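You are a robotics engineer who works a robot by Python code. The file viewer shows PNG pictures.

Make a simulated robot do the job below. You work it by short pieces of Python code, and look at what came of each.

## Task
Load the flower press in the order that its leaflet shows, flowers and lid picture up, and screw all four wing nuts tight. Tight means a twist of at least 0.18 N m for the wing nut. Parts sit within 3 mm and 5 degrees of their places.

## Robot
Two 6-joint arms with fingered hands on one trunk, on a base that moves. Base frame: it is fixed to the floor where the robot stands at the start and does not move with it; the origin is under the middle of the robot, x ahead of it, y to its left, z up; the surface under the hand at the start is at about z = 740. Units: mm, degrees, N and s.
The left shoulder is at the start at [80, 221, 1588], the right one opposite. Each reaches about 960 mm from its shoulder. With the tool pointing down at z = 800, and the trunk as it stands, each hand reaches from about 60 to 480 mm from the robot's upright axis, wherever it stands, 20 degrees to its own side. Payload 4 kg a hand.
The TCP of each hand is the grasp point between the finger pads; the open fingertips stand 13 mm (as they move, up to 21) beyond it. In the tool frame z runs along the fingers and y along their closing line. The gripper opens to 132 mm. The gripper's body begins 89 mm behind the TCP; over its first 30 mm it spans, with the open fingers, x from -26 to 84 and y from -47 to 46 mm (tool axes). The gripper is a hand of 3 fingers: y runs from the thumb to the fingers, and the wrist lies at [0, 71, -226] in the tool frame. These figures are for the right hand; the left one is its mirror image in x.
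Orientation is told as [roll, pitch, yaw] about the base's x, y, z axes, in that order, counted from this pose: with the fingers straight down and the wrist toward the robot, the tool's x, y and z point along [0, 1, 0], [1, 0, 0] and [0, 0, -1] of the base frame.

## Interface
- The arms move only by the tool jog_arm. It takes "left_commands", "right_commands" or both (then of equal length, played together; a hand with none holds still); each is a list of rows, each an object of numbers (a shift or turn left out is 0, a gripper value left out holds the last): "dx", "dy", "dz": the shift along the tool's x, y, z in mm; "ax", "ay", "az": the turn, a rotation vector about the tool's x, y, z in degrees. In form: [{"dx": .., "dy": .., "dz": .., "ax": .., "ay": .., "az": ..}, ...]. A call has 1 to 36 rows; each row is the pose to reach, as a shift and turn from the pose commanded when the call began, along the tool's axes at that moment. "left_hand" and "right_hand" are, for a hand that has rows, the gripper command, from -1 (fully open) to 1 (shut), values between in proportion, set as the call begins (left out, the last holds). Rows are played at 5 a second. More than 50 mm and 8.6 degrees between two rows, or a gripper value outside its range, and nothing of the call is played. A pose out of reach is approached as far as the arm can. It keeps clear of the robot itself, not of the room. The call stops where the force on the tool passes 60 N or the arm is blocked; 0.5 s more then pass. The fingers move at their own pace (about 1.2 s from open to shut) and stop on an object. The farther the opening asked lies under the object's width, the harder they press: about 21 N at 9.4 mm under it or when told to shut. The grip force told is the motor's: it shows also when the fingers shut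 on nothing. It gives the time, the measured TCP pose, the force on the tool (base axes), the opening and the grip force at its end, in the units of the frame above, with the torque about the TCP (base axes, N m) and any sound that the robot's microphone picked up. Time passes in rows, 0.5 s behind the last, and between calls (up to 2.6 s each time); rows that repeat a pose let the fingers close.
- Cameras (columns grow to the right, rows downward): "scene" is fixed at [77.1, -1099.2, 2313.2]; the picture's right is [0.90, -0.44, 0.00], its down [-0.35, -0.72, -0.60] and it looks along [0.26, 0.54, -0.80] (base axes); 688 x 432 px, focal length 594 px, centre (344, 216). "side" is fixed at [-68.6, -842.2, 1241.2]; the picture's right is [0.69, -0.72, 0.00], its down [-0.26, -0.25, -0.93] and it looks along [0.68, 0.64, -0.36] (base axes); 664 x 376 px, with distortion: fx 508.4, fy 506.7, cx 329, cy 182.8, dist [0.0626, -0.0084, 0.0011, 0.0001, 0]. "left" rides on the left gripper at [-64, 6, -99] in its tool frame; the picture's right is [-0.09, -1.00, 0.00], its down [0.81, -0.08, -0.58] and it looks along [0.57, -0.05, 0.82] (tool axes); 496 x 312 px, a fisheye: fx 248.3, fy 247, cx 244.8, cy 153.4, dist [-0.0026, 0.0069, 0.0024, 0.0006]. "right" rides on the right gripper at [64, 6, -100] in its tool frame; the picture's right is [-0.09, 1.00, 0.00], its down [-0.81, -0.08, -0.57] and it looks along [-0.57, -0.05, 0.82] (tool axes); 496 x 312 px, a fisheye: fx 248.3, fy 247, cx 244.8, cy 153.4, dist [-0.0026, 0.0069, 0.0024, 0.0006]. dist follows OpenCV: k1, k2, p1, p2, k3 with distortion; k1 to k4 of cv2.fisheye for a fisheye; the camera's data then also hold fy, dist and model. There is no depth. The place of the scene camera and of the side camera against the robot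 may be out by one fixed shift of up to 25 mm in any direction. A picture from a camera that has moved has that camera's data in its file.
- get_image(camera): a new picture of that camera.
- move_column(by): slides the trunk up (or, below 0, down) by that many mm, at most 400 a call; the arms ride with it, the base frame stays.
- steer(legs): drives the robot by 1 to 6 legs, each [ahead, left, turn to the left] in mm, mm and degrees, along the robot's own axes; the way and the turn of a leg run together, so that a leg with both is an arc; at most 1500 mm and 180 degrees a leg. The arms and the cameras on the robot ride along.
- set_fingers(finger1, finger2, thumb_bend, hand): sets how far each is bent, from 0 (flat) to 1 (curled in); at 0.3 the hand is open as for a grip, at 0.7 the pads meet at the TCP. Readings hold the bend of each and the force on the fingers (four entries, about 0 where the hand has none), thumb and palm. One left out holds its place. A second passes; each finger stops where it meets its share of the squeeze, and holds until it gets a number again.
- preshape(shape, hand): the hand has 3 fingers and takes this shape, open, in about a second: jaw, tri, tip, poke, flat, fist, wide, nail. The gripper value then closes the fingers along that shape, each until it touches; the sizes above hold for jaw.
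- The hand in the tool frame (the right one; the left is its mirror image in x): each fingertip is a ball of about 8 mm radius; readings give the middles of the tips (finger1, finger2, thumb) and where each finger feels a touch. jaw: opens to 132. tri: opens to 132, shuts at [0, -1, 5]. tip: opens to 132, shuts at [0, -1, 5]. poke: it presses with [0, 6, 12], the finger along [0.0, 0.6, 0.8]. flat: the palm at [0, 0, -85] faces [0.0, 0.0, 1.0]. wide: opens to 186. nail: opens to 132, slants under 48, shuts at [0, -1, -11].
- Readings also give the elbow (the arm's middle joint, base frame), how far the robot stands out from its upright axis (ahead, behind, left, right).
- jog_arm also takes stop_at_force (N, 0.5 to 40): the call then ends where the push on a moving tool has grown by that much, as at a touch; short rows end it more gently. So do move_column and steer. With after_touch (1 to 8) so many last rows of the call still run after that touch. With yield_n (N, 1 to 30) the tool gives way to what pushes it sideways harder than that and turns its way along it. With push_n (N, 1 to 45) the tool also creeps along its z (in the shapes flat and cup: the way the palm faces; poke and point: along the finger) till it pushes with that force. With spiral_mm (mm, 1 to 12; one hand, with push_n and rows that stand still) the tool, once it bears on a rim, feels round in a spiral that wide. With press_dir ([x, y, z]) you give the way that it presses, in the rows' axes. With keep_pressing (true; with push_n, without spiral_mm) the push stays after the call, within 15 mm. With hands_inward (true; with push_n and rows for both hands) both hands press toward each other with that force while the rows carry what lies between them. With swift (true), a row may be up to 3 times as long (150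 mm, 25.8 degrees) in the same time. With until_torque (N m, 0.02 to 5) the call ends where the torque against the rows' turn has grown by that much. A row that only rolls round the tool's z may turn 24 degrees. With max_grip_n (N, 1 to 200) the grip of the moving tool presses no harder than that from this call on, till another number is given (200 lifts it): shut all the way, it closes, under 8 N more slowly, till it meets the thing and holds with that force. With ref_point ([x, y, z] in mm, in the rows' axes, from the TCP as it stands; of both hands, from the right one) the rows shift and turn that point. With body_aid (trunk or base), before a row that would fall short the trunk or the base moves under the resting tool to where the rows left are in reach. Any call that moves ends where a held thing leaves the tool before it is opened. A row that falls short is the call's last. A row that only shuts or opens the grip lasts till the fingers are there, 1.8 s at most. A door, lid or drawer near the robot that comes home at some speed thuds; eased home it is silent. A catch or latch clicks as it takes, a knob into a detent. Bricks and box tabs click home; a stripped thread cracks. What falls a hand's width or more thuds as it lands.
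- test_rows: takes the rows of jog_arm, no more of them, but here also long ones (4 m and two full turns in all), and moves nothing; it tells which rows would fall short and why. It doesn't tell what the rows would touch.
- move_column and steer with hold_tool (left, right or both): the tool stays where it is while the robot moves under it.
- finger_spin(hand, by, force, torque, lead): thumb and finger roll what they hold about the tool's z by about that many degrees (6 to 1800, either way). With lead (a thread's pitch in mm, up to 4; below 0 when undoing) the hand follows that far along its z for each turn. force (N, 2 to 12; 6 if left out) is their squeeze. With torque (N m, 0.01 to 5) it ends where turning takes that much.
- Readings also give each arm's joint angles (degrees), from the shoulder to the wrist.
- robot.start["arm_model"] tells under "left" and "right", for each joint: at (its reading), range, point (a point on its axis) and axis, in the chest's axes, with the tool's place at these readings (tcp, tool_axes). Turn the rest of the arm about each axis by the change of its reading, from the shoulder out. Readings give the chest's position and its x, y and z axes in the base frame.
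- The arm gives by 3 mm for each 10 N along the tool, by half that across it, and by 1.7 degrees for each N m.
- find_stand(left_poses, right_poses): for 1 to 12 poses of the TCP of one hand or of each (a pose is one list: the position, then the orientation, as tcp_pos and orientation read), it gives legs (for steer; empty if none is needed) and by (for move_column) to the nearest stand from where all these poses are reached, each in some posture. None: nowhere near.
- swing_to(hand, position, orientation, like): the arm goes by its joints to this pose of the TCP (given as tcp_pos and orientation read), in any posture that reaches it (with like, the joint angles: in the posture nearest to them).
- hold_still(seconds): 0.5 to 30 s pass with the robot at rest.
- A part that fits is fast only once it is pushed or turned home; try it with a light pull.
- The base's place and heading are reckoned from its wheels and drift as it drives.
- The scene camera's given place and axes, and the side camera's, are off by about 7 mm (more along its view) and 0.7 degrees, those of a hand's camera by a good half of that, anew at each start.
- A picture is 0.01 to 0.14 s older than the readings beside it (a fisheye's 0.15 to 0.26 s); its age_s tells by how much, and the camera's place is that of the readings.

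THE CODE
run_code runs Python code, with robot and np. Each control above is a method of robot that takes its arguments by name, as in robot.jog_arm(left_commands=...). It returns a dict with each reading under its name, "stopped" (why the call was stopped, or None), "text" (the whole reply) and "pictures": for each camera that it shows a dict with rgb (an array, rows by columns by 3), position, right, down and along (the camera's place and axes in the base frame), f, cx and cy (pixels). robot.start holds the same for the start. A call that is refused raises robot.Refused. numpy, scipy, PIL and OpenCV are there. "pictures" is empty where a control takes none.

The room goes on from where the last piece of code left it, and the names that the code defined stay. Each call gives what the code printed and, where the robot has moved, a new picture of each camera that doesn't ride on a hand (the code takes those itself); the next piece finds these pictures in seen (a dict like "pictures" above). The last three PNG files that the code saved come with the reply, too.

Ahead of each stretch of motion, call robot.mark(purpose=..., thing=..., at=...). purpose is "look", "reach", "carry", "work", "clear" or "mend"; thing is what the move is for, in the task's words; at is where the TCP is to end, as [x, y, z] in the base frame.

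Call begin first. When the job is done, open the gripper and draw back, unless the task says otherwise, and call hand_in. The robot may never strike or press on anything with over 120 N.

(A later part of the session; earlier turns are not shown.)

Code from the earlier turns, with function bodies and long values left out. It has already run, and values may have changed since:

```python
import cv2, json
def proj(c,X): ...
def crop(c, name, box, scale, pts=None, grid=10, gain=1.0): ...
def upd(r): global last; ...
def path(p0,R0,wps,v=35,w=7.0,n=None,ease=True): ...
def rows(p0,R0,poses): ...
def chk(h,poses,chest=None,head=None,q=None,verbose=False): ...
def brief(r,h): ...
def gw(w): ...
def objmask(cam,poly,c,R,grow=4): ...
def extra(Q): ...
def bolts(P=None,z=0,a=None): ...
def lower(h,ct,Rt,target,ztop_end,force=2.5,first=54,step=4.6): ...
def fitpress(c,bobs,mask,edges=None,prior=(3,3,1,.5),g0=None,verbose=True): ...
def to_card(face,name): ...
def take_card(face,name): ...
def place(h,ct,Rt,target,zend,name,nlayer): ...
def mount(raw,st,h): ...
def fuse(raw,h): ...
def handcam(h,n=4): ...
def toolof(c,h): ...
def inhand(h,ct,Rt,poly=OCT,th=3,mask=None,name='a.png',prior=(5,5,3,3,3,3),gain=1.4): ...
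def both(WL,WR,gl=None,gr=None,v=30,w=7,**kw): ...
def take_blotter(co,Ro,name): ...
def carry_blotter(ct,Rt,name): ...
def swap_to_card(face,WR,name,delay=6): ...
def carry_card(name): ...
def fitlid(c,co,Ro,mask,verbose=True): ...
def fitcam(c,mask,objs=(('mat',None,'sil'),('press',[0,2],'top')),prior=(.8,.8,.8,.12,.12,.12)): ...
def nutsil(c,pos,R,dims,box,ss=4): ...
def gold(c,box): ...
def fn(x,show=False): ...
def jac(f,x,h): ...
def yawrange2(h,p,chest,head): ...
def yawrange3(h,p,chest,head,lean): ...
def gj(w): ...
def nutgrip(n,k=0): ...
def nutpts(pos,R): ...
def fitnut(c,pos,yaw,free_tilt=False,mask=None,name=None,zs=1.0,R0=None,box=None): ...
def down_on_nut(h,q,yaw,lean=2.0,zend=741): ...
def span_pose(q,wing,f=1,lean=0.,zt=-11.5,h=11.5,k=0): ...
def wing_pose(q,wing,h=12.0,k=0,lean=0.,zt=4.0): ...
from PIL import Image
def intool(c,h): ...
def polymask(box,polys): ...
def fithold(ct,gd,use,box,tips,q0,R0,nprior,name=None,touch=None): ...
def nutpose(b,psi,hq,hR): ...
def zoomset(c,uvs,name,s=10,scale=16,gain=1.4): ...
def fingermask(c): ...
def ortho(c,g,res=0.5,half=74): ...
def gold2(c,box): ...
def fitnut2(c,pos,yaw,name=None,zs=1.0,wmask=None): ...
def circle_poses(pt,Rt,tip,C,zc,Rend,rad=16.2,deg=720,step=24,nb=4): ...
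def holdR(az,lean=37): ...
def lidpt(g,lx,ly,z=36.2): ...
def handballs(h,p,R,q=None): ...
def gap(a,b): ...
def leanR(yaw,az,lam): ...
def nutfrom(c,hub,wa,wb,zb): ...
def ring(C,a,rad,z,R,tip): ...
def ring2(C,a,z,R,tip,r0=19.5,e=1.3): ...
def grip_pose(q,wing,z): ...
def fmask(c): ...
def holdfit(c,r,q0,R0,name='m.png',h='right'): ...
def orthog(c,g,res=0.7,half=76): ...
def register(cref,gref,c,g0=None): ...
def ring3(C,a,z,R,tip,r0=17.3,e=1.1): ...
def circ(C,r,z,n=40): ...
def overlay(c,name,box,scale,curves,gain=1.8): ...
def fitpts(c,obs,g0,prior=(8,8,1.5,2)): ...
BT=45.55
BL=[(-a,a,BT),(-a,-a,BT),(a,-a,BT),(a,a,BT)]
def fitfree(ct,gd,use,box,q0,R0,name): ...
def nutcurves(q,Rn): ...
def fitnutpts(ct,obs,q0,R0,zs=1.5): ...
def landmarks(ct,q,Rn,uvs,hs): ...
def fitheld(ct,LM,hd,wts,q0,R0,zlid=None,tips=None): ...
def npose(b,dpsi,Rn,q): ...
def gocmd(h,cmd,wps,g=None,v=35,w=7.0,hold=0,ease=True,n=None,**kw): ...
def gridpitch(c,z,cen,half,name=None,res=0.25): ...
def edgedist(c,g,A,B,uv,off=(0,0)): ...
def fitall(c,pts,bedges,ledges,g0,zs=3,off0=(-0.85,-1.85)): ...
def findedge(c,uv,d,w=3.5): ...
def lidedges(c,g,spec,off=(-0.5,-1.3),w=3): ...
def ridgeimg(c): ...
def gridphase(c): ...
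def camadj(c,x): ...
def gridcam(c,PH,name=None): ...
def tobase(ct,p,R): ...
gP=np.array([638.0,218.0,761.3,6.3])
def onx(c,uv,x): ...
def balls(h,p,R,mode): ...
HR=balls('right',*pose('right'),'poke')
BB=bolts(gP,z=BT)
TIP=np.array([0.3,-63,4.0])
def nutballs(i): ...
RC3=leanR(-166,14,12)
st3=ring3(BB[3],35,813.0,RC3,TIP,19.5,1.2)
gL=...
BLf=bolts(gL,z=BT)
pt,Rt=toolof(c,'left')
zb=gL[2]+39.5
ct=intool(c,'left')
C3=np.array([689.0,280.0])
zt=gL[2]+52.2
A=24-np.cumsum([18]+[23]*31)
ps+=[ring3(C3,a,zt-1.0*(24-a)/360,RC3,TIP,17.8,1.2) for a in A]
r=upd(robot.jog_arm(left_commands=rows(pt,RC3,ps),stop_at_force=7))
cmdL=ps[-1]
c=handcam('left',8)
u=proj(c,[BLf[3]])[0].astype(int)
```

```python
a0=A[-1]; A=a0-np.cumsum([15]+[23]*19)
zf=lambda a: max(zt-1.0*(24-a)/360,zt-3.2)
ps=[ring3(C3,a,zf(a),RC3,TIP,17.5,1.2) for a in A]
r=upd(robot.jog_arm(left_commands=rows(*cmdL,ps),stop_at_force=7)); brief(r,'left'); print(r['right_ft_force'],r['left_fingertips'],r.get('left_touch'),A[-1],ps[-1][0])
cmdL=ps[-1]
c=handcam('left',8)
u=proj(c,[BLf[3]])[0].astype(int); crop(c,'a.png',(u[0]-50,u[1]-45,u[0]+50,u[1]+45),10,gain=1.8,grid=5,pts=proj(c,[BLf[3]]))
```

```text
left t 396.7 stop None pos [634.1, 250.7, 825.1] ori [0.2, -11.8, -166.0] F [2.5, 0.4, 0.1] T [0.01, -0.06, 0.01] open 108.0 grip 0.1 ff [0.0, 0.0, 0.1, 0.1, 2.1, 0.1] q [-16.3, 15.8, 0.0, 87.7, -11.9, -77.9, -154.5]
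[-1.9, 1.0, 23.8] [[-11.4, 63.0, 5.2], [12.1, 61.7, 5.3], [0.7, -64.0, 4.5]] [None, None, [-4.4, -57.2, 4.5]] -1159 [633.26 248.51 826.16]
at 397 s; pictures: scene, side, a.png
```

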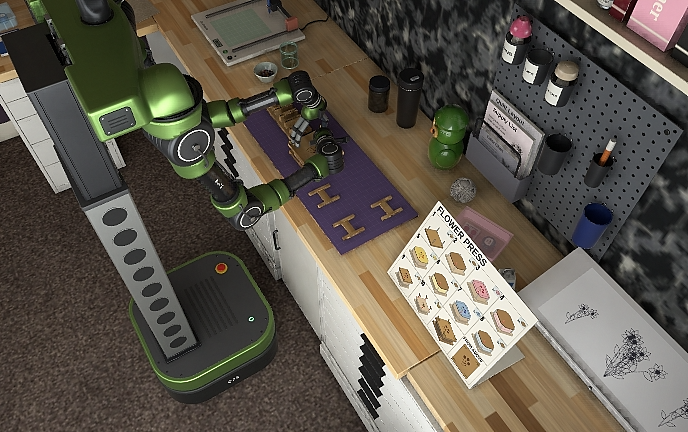

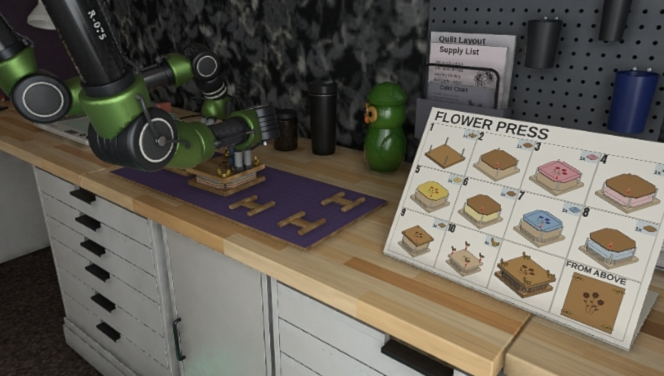

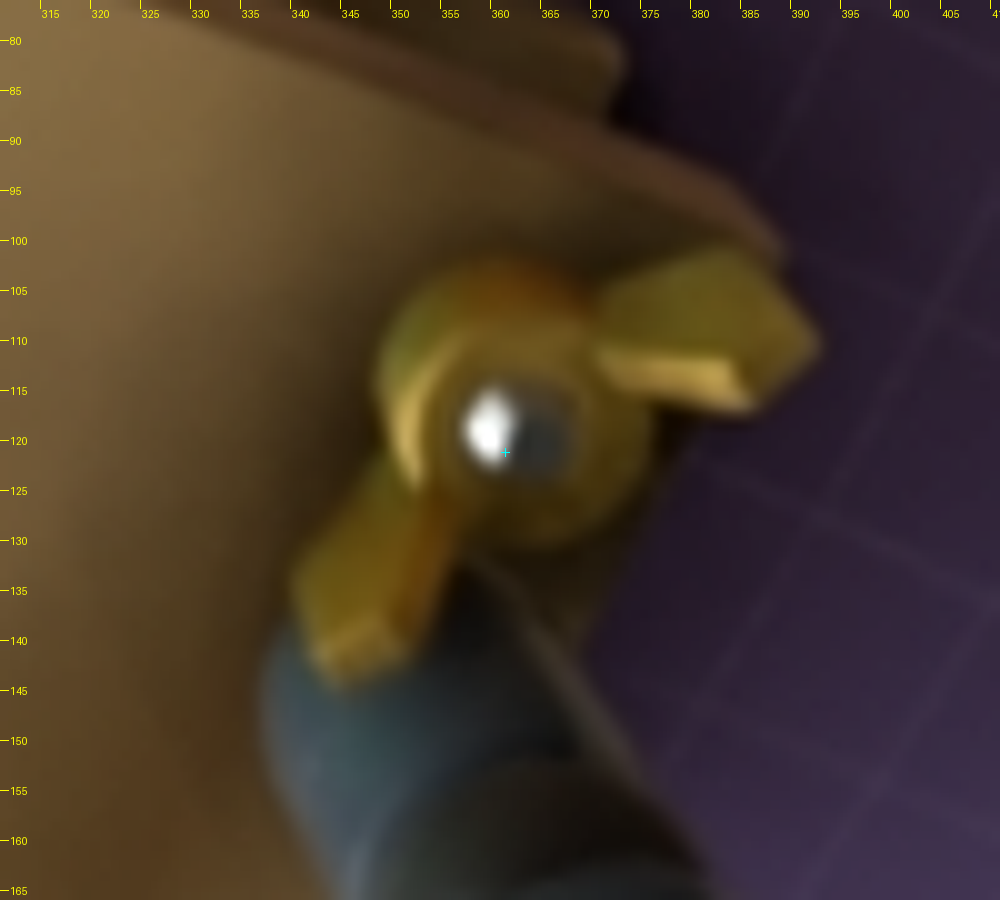

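```python
def circleL(C,R,a0,n,zf,r0=17.5,step=23,sf=7,B=None):
    global cmdL
    A=a0-np.cumsum([15]+[step]*(n-1)); ps=[ring3(C,a,zf(a),R,TIP,r0,1.2) for a in A]
    r=upd(robot.jog_arm(left_commands=rows(*cmdL,ps),stop_at_force=sf)); brief(r,'left'); print(r['right_ft_force'],r['left_fingertips'][2],r.get('left_touch'),A[-1],ps[-1][0])
    cmdL=ps[-1]
    c=handcam('left',8); u=proj(c,[np.r_[C[:2],806]])[0].astype(int); crop(c,'a.png',(u[0]-50,u[1]-45,u[0]+50,u[1]+45),10,gain=1.8,grid=5)
    return r,c,A[-1]
r,c,aL=circleL(C3,RC3,A[-1],13,zf)
```

```text
left t 401.4 stop None pos [646.5, 265.0, 824.9] ori [0.1, -11.9, -165.7] F [1.2, 2.2, -1.2] T [0.05, 0.02, 0.13] open 107.4 grip 0.0 ff [0.0, 0.0, 0.1, 0.0, 2.0, 0.0] q [-14.4, 17.4, 0.0, 85.4, -11.2, -77.0, -156.1]
[-1.0, -0.1, 23.7] [-0.6, -64.5, 3.9] [None, None, [4.9, -58.7, 5.0]] -1450 [646.04 262.75 826.16]
at 401 s; pictures: scene, side, a.png
```

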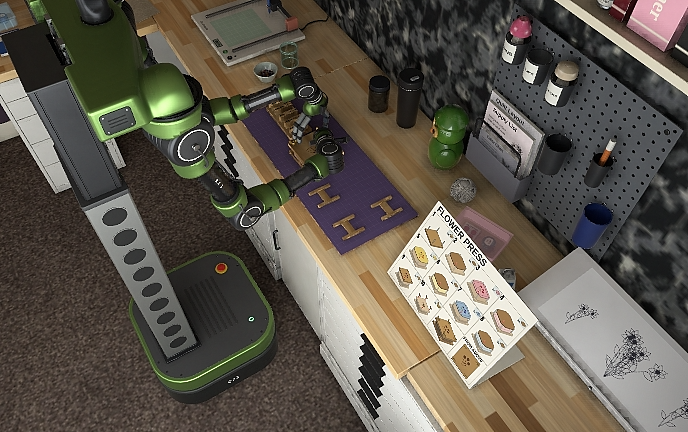

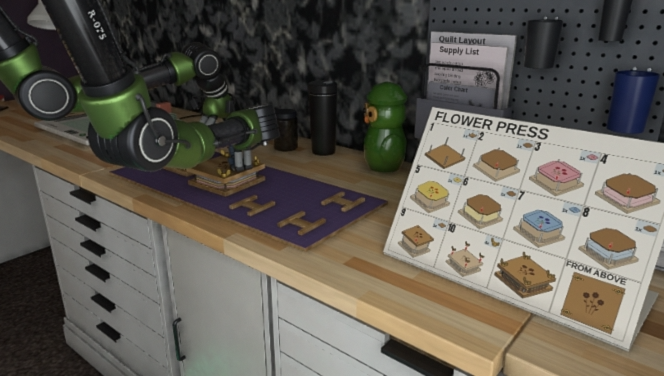

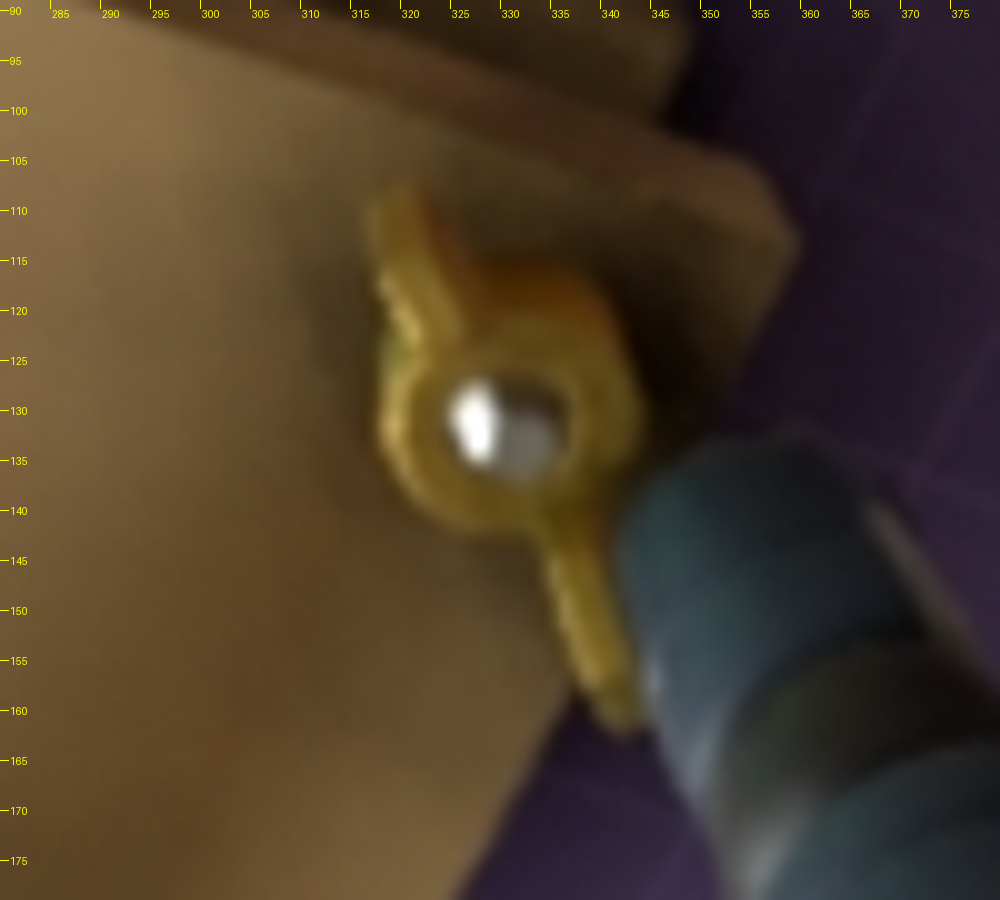

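```python
zf=lambda a: zt-3.4
r,c,aL=circleL(C3,RC3,aL,11,zf)
```

```text
left t 405.3 stop None pos [623.6, 283.7, 823.1] ori [0.1, -12.0, -166.1] F [-2.1, -1.3, -0.2] T [0.0, -0.03, -0.04] open 108.2 grip 0.0 ff [0.0, 0.0, 0.0, 0.0, 2.9, 0.0] q [-12.4, 13.5, 0.0, 90.7, -10.1, -78.1, -158.5]
[-0.3, -0.7, 23.5] [-0.1, -62.7, 4.6] [None, None, [3.6, -69.8, -3.5]] -1695 [625.36 282.67 825.96]
at 405 s; pictures: scene, side, a.png
```

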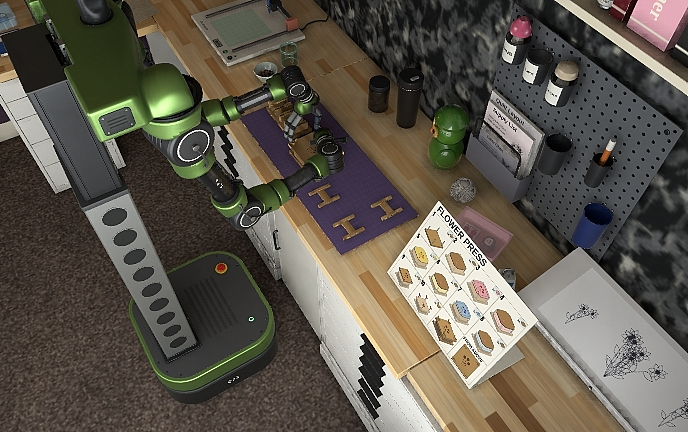

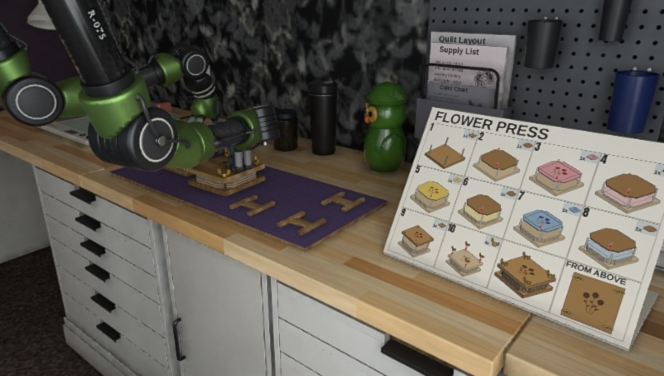

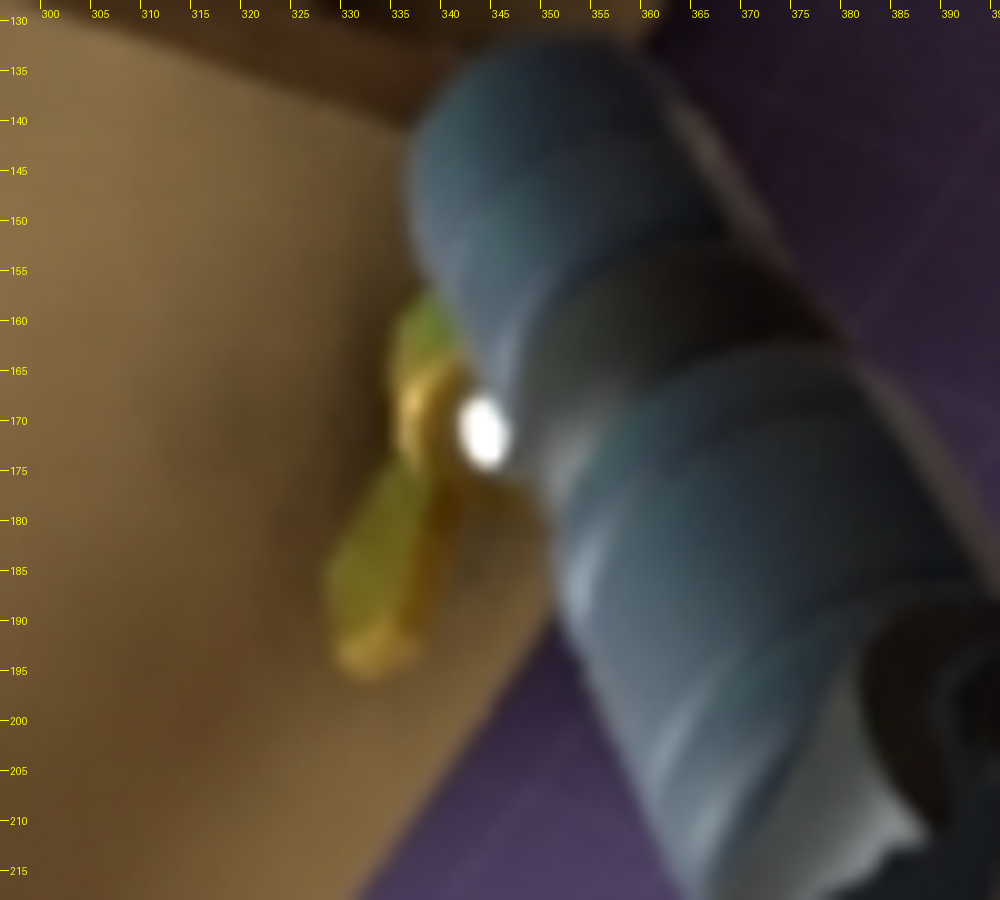

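```python
cr=handcam('right',8)
Image.fromarray(cv2.resize(np.clip(np.asarray(cr['rgb'],float)*1.5,0,255).astype(np.uint8),None,fx=2.5,fy=2.5,interpolation=cv2.INTER_CUBIC)).save('b.png')
u=proj(cr,[BB[3]])[0].astype(int); crop(cr,'a.png',(u[0]-35,u[1]-35,u[0]+35,u[1]+35),13,gain=1.8,grid=5)
```

```text
at 405 s; pictures: b.png, a.png
```

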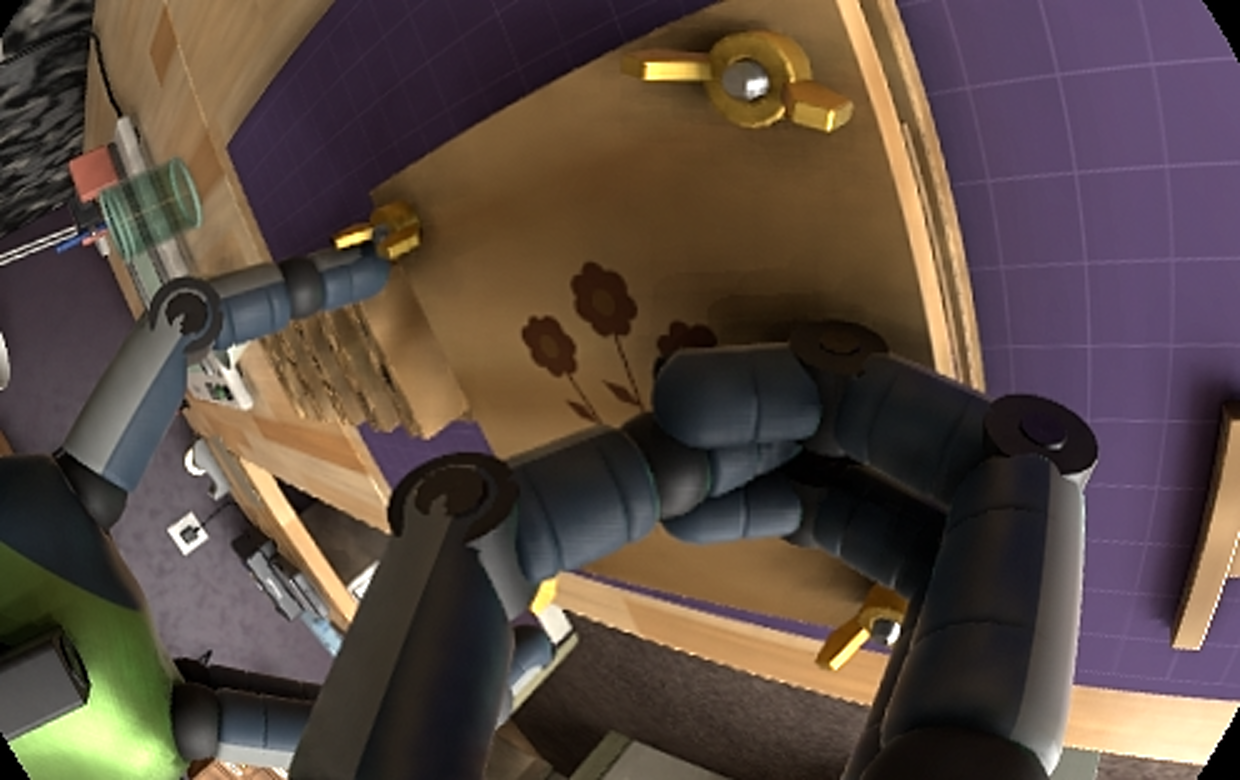

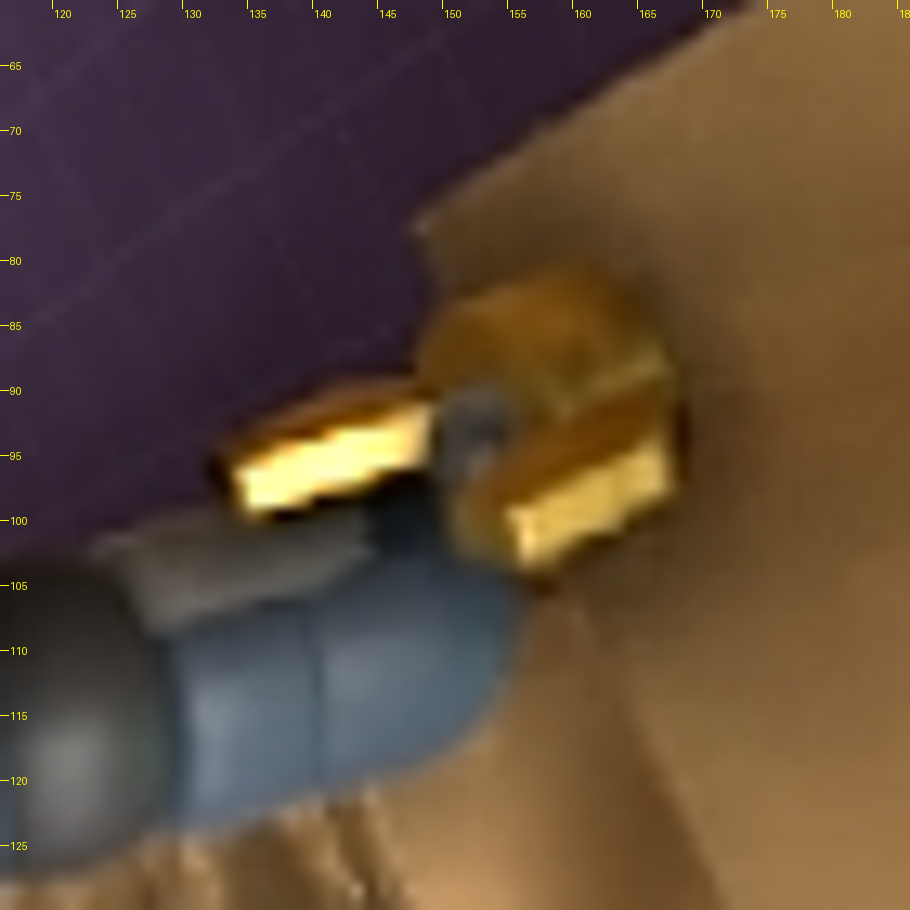

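```python
r,c,aL=circleL(C3,RC3,aL,7,zf)
cr=handcam('right',8); crop(cr,'b.png',(116,60,186,130),13,gain=1.8,grid=5)
```

```text
left t 407.8 stop None pos [641.4, 257.6, 825.5] ori [-0.1, -12.1, -165.5] F [2.5, 3.3, -1.5] T [0.02, 0.03, 0.16] open 107.3 grip 0.0 ff [0.0, 0.1, 0.1, 0.0, 4.2, 0.1] q [-15.5, 17.0, 0.0, 85.9, -11.9, -77.6, -155.0]
[-1.4, -1.7, 24.4] [0.0, -66.0, 2.9] [None, None, [2.6, -60.5, 4.6]] -1848 [641.18 253.1  825.96]
at 408 s; pictures: scene, side, a.png, b.png
```

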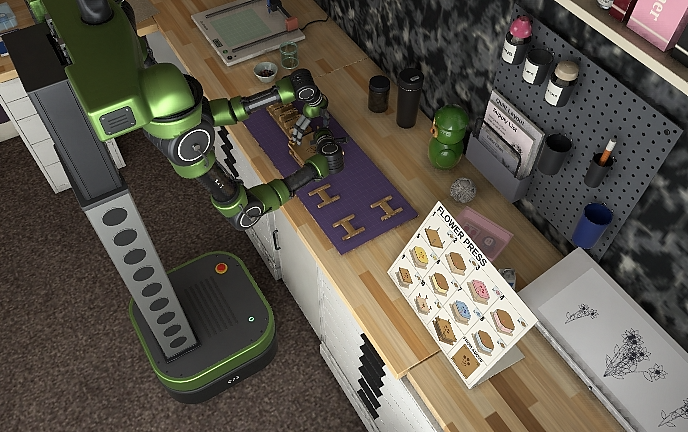

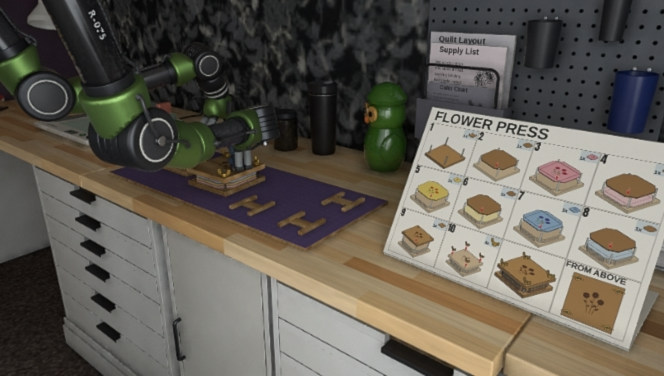

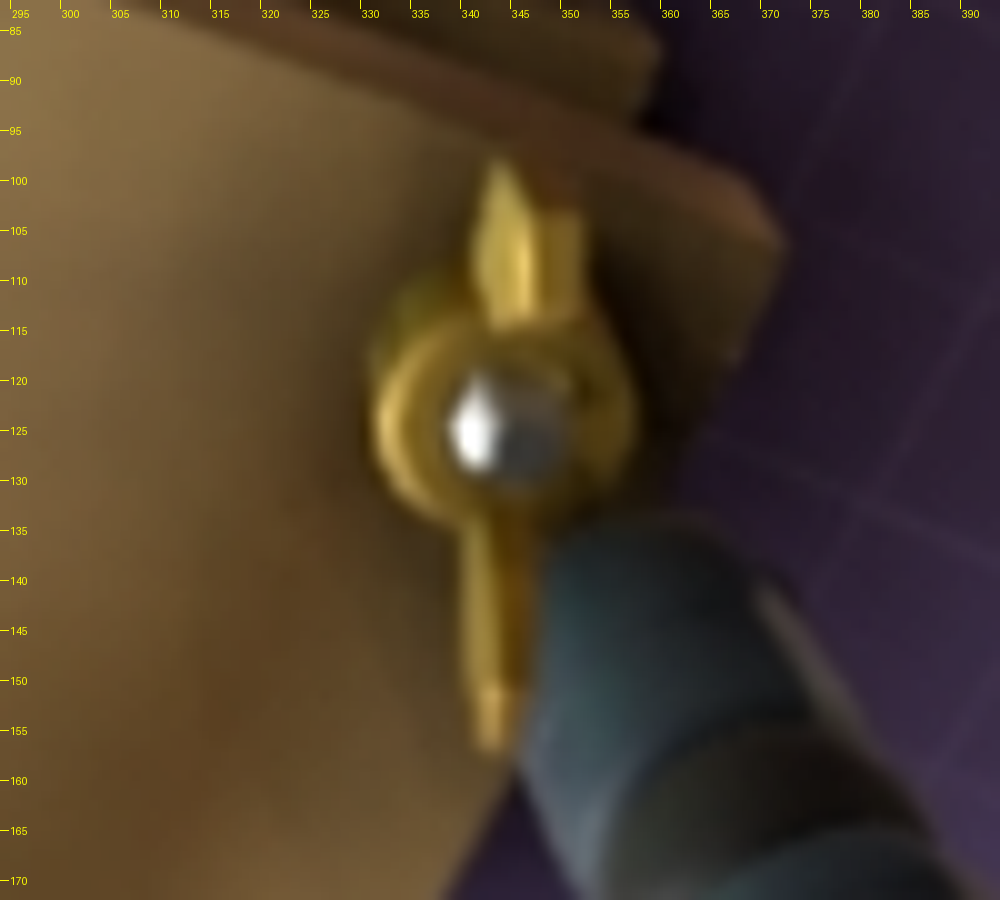

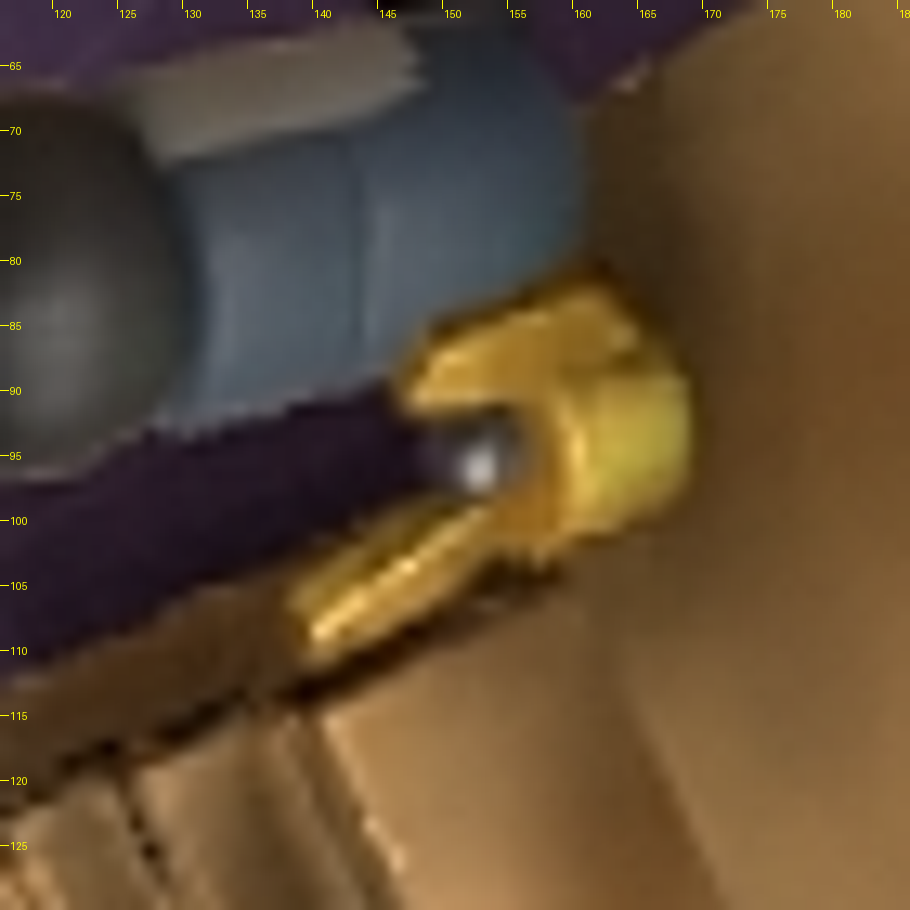

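```python
def ringF(C,a,z,R,F,r0=17.5,cx=0.45,cy=1.15):
    p,_=ring3(C,a,z,R,TIP,r0,1.2); f=F*np.array([np.cos(np.radians(a-108)),np.sin(np.radians(a-108)),0]); ft=R.T@f
    d=R@np.array([cx*ft[0],cy*ft[1],0]); d[2]=0
    return p+d,R
def circleF(C,R,a0,n,z,F0,F1,Fp,r0=17.8,step=22,sf=16):
    global cmdL
    A=a0-np.cumsum([10]+[step]*(n-1)); Fs=np.linspace(F0,F1,n); Fs[0]=0.5*(Fp+F0); ps=[ringF(C,a,z,R,F,r0) for a,F in zip(A,Fs)]
    r=upd(robot.jog_arm(left_commands=rows(*cmdL,ps),stop_at_force=sf)); brief(r,'left'); print(r['right_ft_force'],r['left_fingertips'][2],r.get('left_touch'),A[-1],A[-1]%360,ps[-1][0])
    cmdL=ps[-1]
    c=handcam('left',8); u=proj(c,[np.r_[C[:2],806]])[0].astype(int); crop(c,'a.png',(u[0]-50,u[1]-45,u[0]+50,u[1]+45),10,gain=1.8,grid=5)
    return r,c,A[-1]
C3=np.array([689.0,279.3])
r,c,aL=circleF(C3,RC3,aL+8,9,zt-3.6,3.5,4.0,0)
cr=handcam('right',8); crop(cr,'b.png',(116,60,186,130),13,gain=1.8,grid=5)
```

```text
left t 411.1 stop None pos [621.0, 279.4, 824.9] ori [0.1, -12.1, -166.1] F [0.4, -0.2, 0.1] T [0.02, 0.0, 0.02] open 107.4 grip 0.1 ff [0.0, 0.0, 0.0, 0.0, 0.0, 0.0] q [-12.9, 13.2, 0.0, 91.1, -10.3, -78.3, -158.1]
[-0.9, -1.1, 24.2] [-0.3, -63.2, 3.6] None -2026 134 [621.15 279.62 825.76]
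at 411 s; pictures: scene, side, a.png, b.png
```

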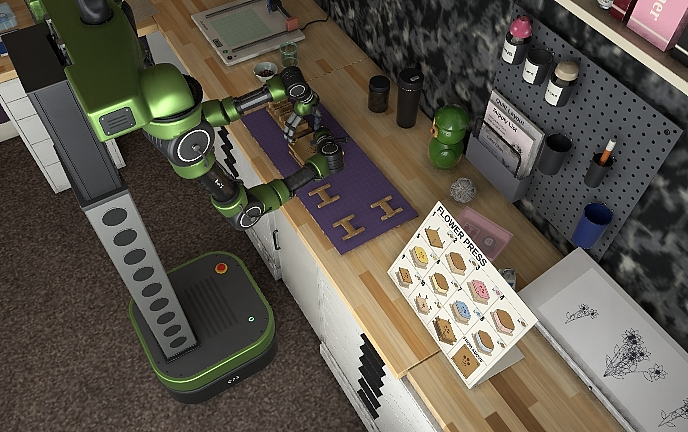

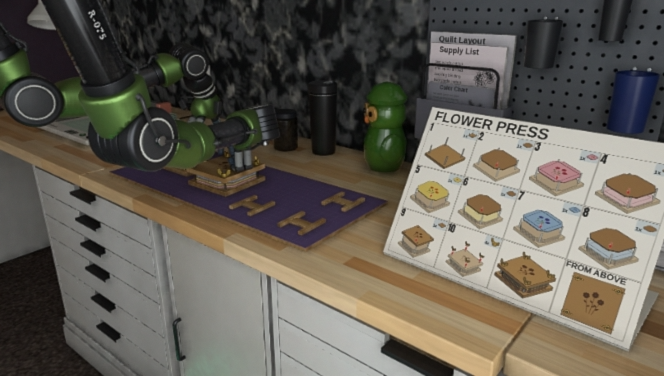

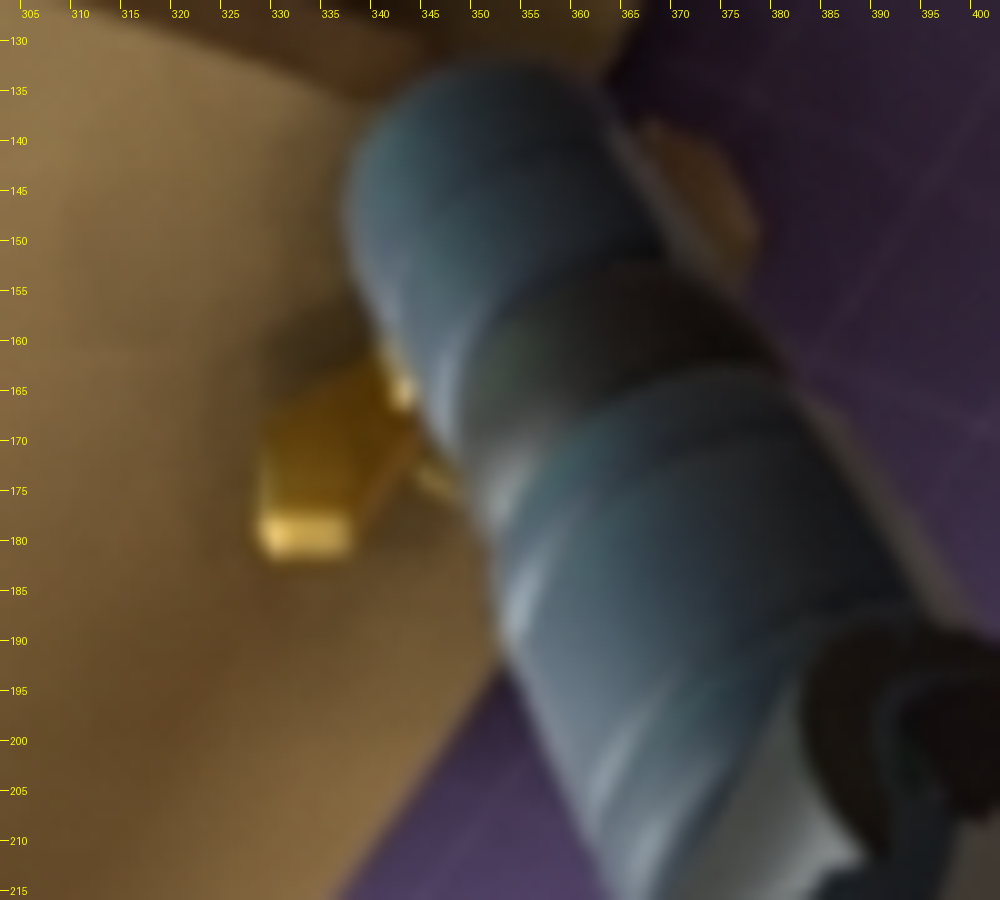

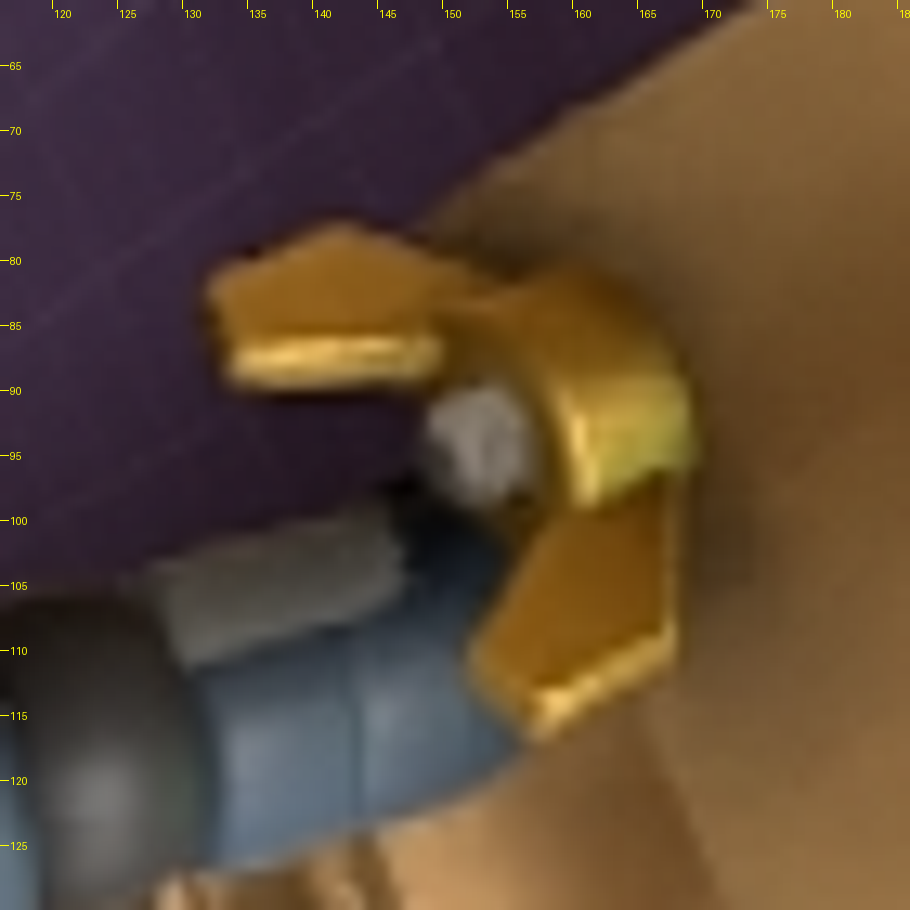

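```python
RC0=leanR(-162,18,4); C0=np.array([576.0,267.0])
st0=ring3(C0,45,zt+20,RC0,TIP,19.5,1.2)
robot.mark(purpose='reach',thing='near left wing nut',at=[round(v) for v in st0[0]-[0,0,20]])
wps=[(cmdL[0]+[-1,3,17],RC3),(0.5*(cmdL[0]+st0[0])+[0,0,22],leanR(-164,16,8)),st0]
ps=path(*cmdL,wps,v=25); chk('left',ps); print(min(gap(balls('left',*p_,108),HR) for p_ in ps))
r,cmdL=gocmd('left',cmdL,wps,v=25,hold=1); print(r['right_ft_force'],cmdL[0])
c=handcam('left',10); pt,Rt=toolof(c,'left'); print(pt)
u=proj(c,[BLf[0]])[0].astype(int); crop(c,'a.png',(u[0]-45,u[1]-40,u[0]+45,u[1]+40),11,gain=1.5,grid=5,pts=proj(c,[BLf[0]]))
```

```text
left 7 rows; margin 13.1 err 0.0 max step 5.9 end [ -20.   -3.  112.  -19.  -79. -148.]
64.5301637178159
left t 413.4 stop None pos [529.3, 261.6, 841.2] ori [-0.1, -4.0, -161.9] F [-0.3, 0.2, 0.2] T [-0.02, -0.01, 0.04] open 107.4 grip 0.0 ff [0.1, 0.0, 0.0, 0.0, 0.0, 0.0] q [-20.7, -3.4, 0.0, 113.0, -19.5, -79.3, -147.6]
[0.1, -1.0, 24.9] [529.5  261.04 840.73]
[529.09 261.84 841.24]
at 413 s; pictures: scene, side, a.png
```

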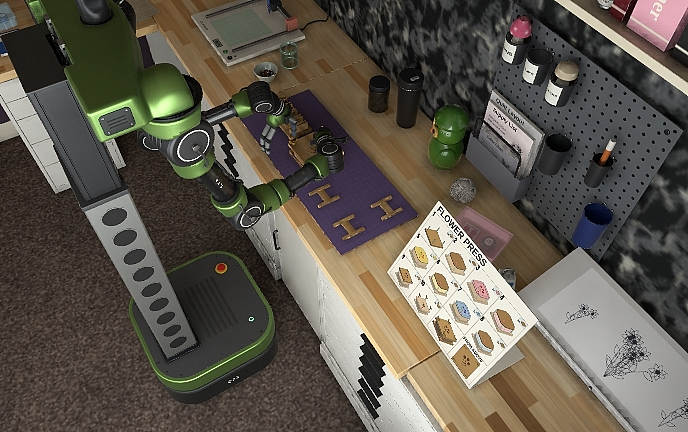

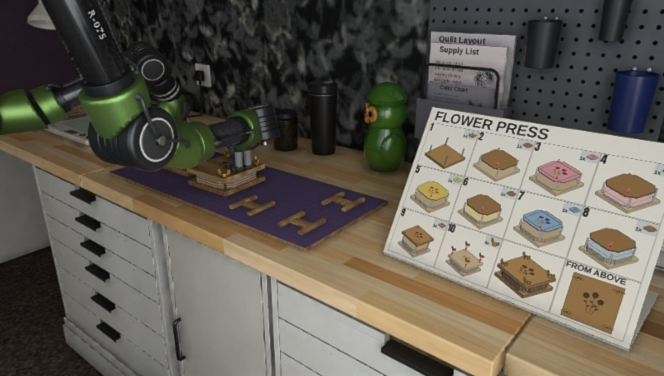

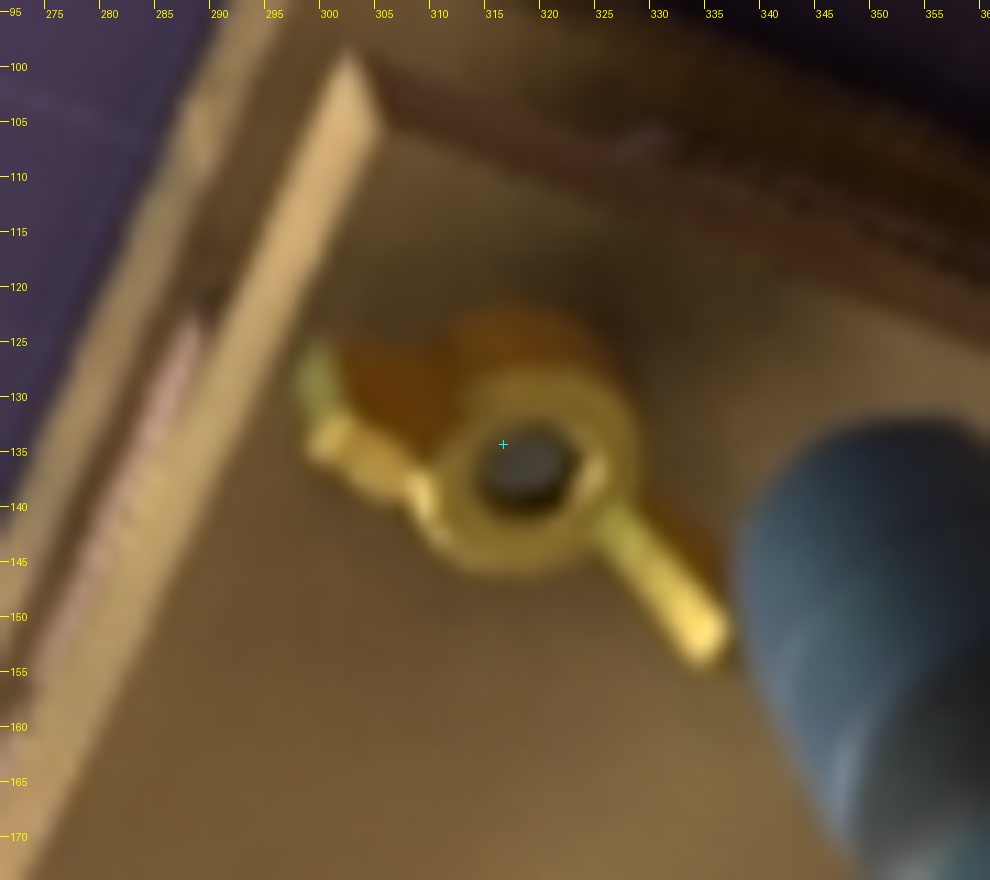

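```python
hb,azw=nutfrom(c,(318.7,137.0),(334.5,151),(302.5,135.3),800.3)
C0=hb[:2]-0.5*(pt-cmdL[0])[:2]; print(C0)
robot.mark(purpose='work',thing='run the near left wing nut down',at=[round(v) for v in ring3(C0,-90,zt,RC0,TIP)[0]])
ps=[ring3(C0,46,zt+13,RC0,TIP,19.5,1.2),ring3(C0,46,zt+6,RC0,TIP,19.5,1.2),ring3(C0,44,zt+1,RC0,TIP,19,1.2),ring3(C0,32,zt,RC0,TIP,18.2,1.2)]
A=32-np.cumsum([18]+[24]*31)
zf0=lambda a: max(zt-0.9*(32-a)/360,zt-3.6)
ps+=[ring3(C0,a,zf0(a),RC0,TIP,17.7,1.2) for a in A]
r=upd(robot.jog_arm(left_commands=rows(*cmdL,ps),stop_at_force=7)); brief(r,'left'); print(r['right_ft_force'],r['left_fingertips'],r.get('left_touch'),A[-1],ps[-1][0])
cmdL=ps[-1]; aL=A[-1]
c=handcam('left',8)
u=proj(c,[BLf[0]])[0].astype(int); crop(c,'a.png',(u[0]-50,u[1]-45,u[0]+50,u[1]+45),10,gain=1.8,grid=5)
```

```text
hub [577.92 266.74 806.9 ] wings mid [576.46 266.49 815.5 ] span 25.2 az -1.2
[578.13 266.34]
left t 424.4 stop None pos [534.8, 246.4, 818.8] ori [0.0, -4.2, -161.7] F [0.8, 2.0, -0.2] T [-0.03, 0.01, 0.09] open 107.7 grip 0.0 ff [0.1, 0.0, 0.1, 0.0, 2.0, 0.0] q [-22.9, -2.5, 0.0, 108.2, -21.0, -76.4, -144.0]
[-0.9, -0.7, 24.9] [[-11.4, 63.0, 5.2], [12.1, 61.7, 5.3], [0.3, -64.9, 3.5]] [None, None, [4.1, -57.9, 1.6]] -730 [534.85 244.42 818.82]
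at 425 s; pictures: scene, side, a.png
```

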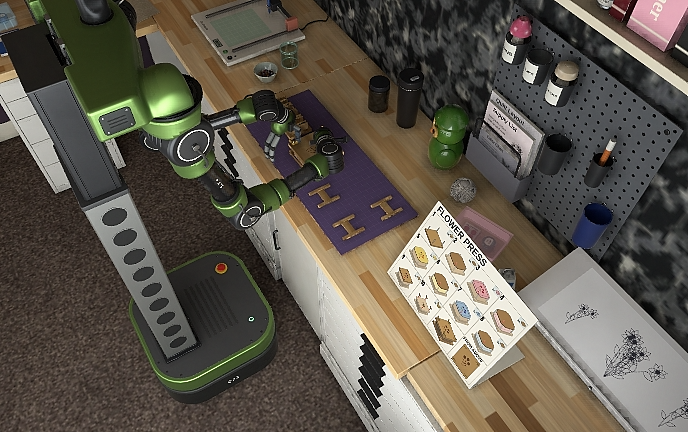

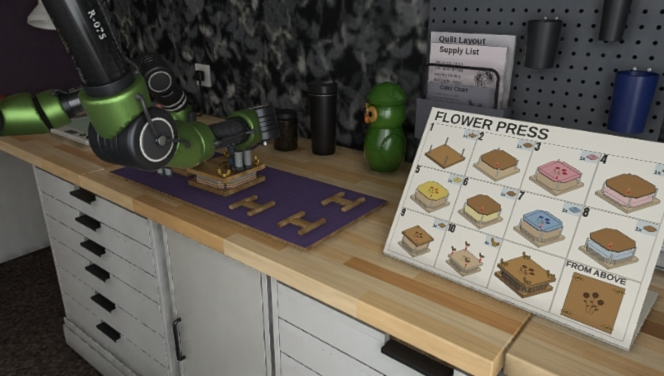

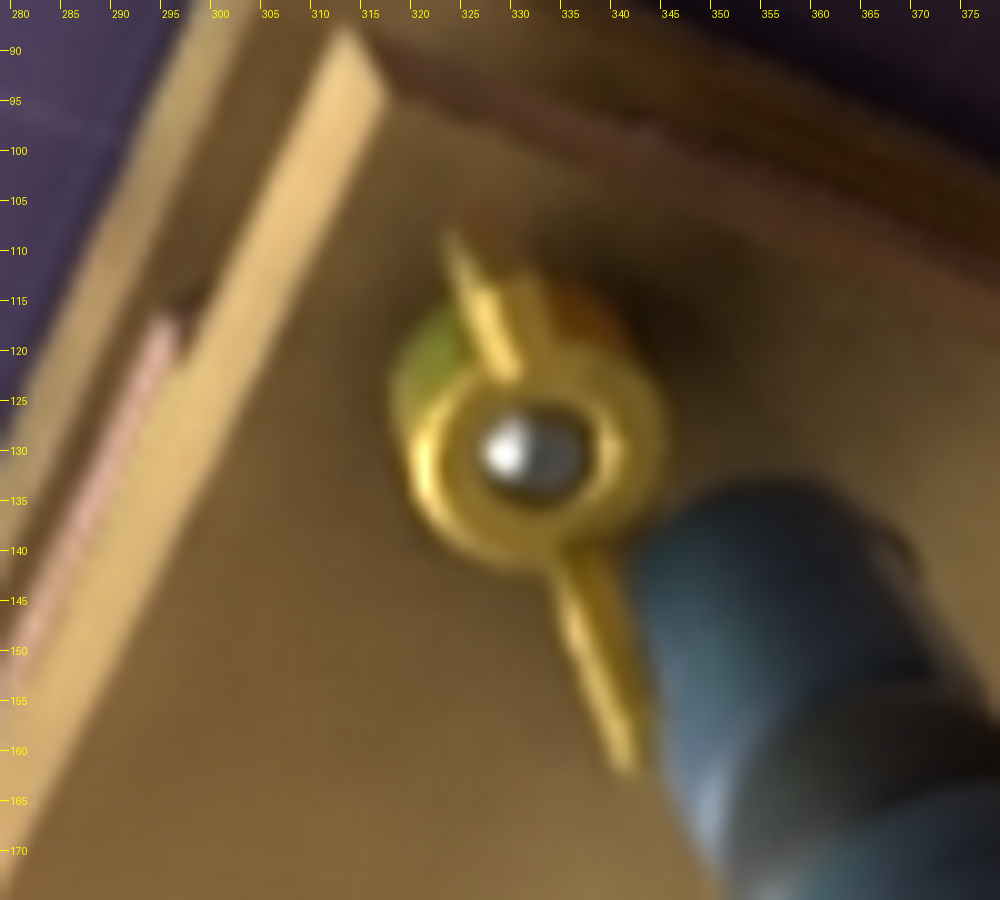

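```python
r,c,aL=circleL(C0,RC0,aL,33,zf0,r0=17.6,step=24)
```

```text
left t 434.8 stop None pos [524.8, 231.4, 817.8] ori [0.0, -4.0, -161.8] F [1.3, 0.6, 1.0] T [0.02, -0.02, -0.06] open 109.1 grip 0.1 ff [0.1, 0.1, 0.0, 0.0, 1.9, 0.0] q [-25.6, -3.5, 0.0, 109.0, -22.2, -77.0, -141.6]
[-0.6, 1.6, 26.9] [-0.2, -62.9, 5.1] [None, None, [-4.4, -57.3, 2.6]] -1513 [523.63 230.6  817.13]
at 435 s; pictures: scene, side, a.png
```

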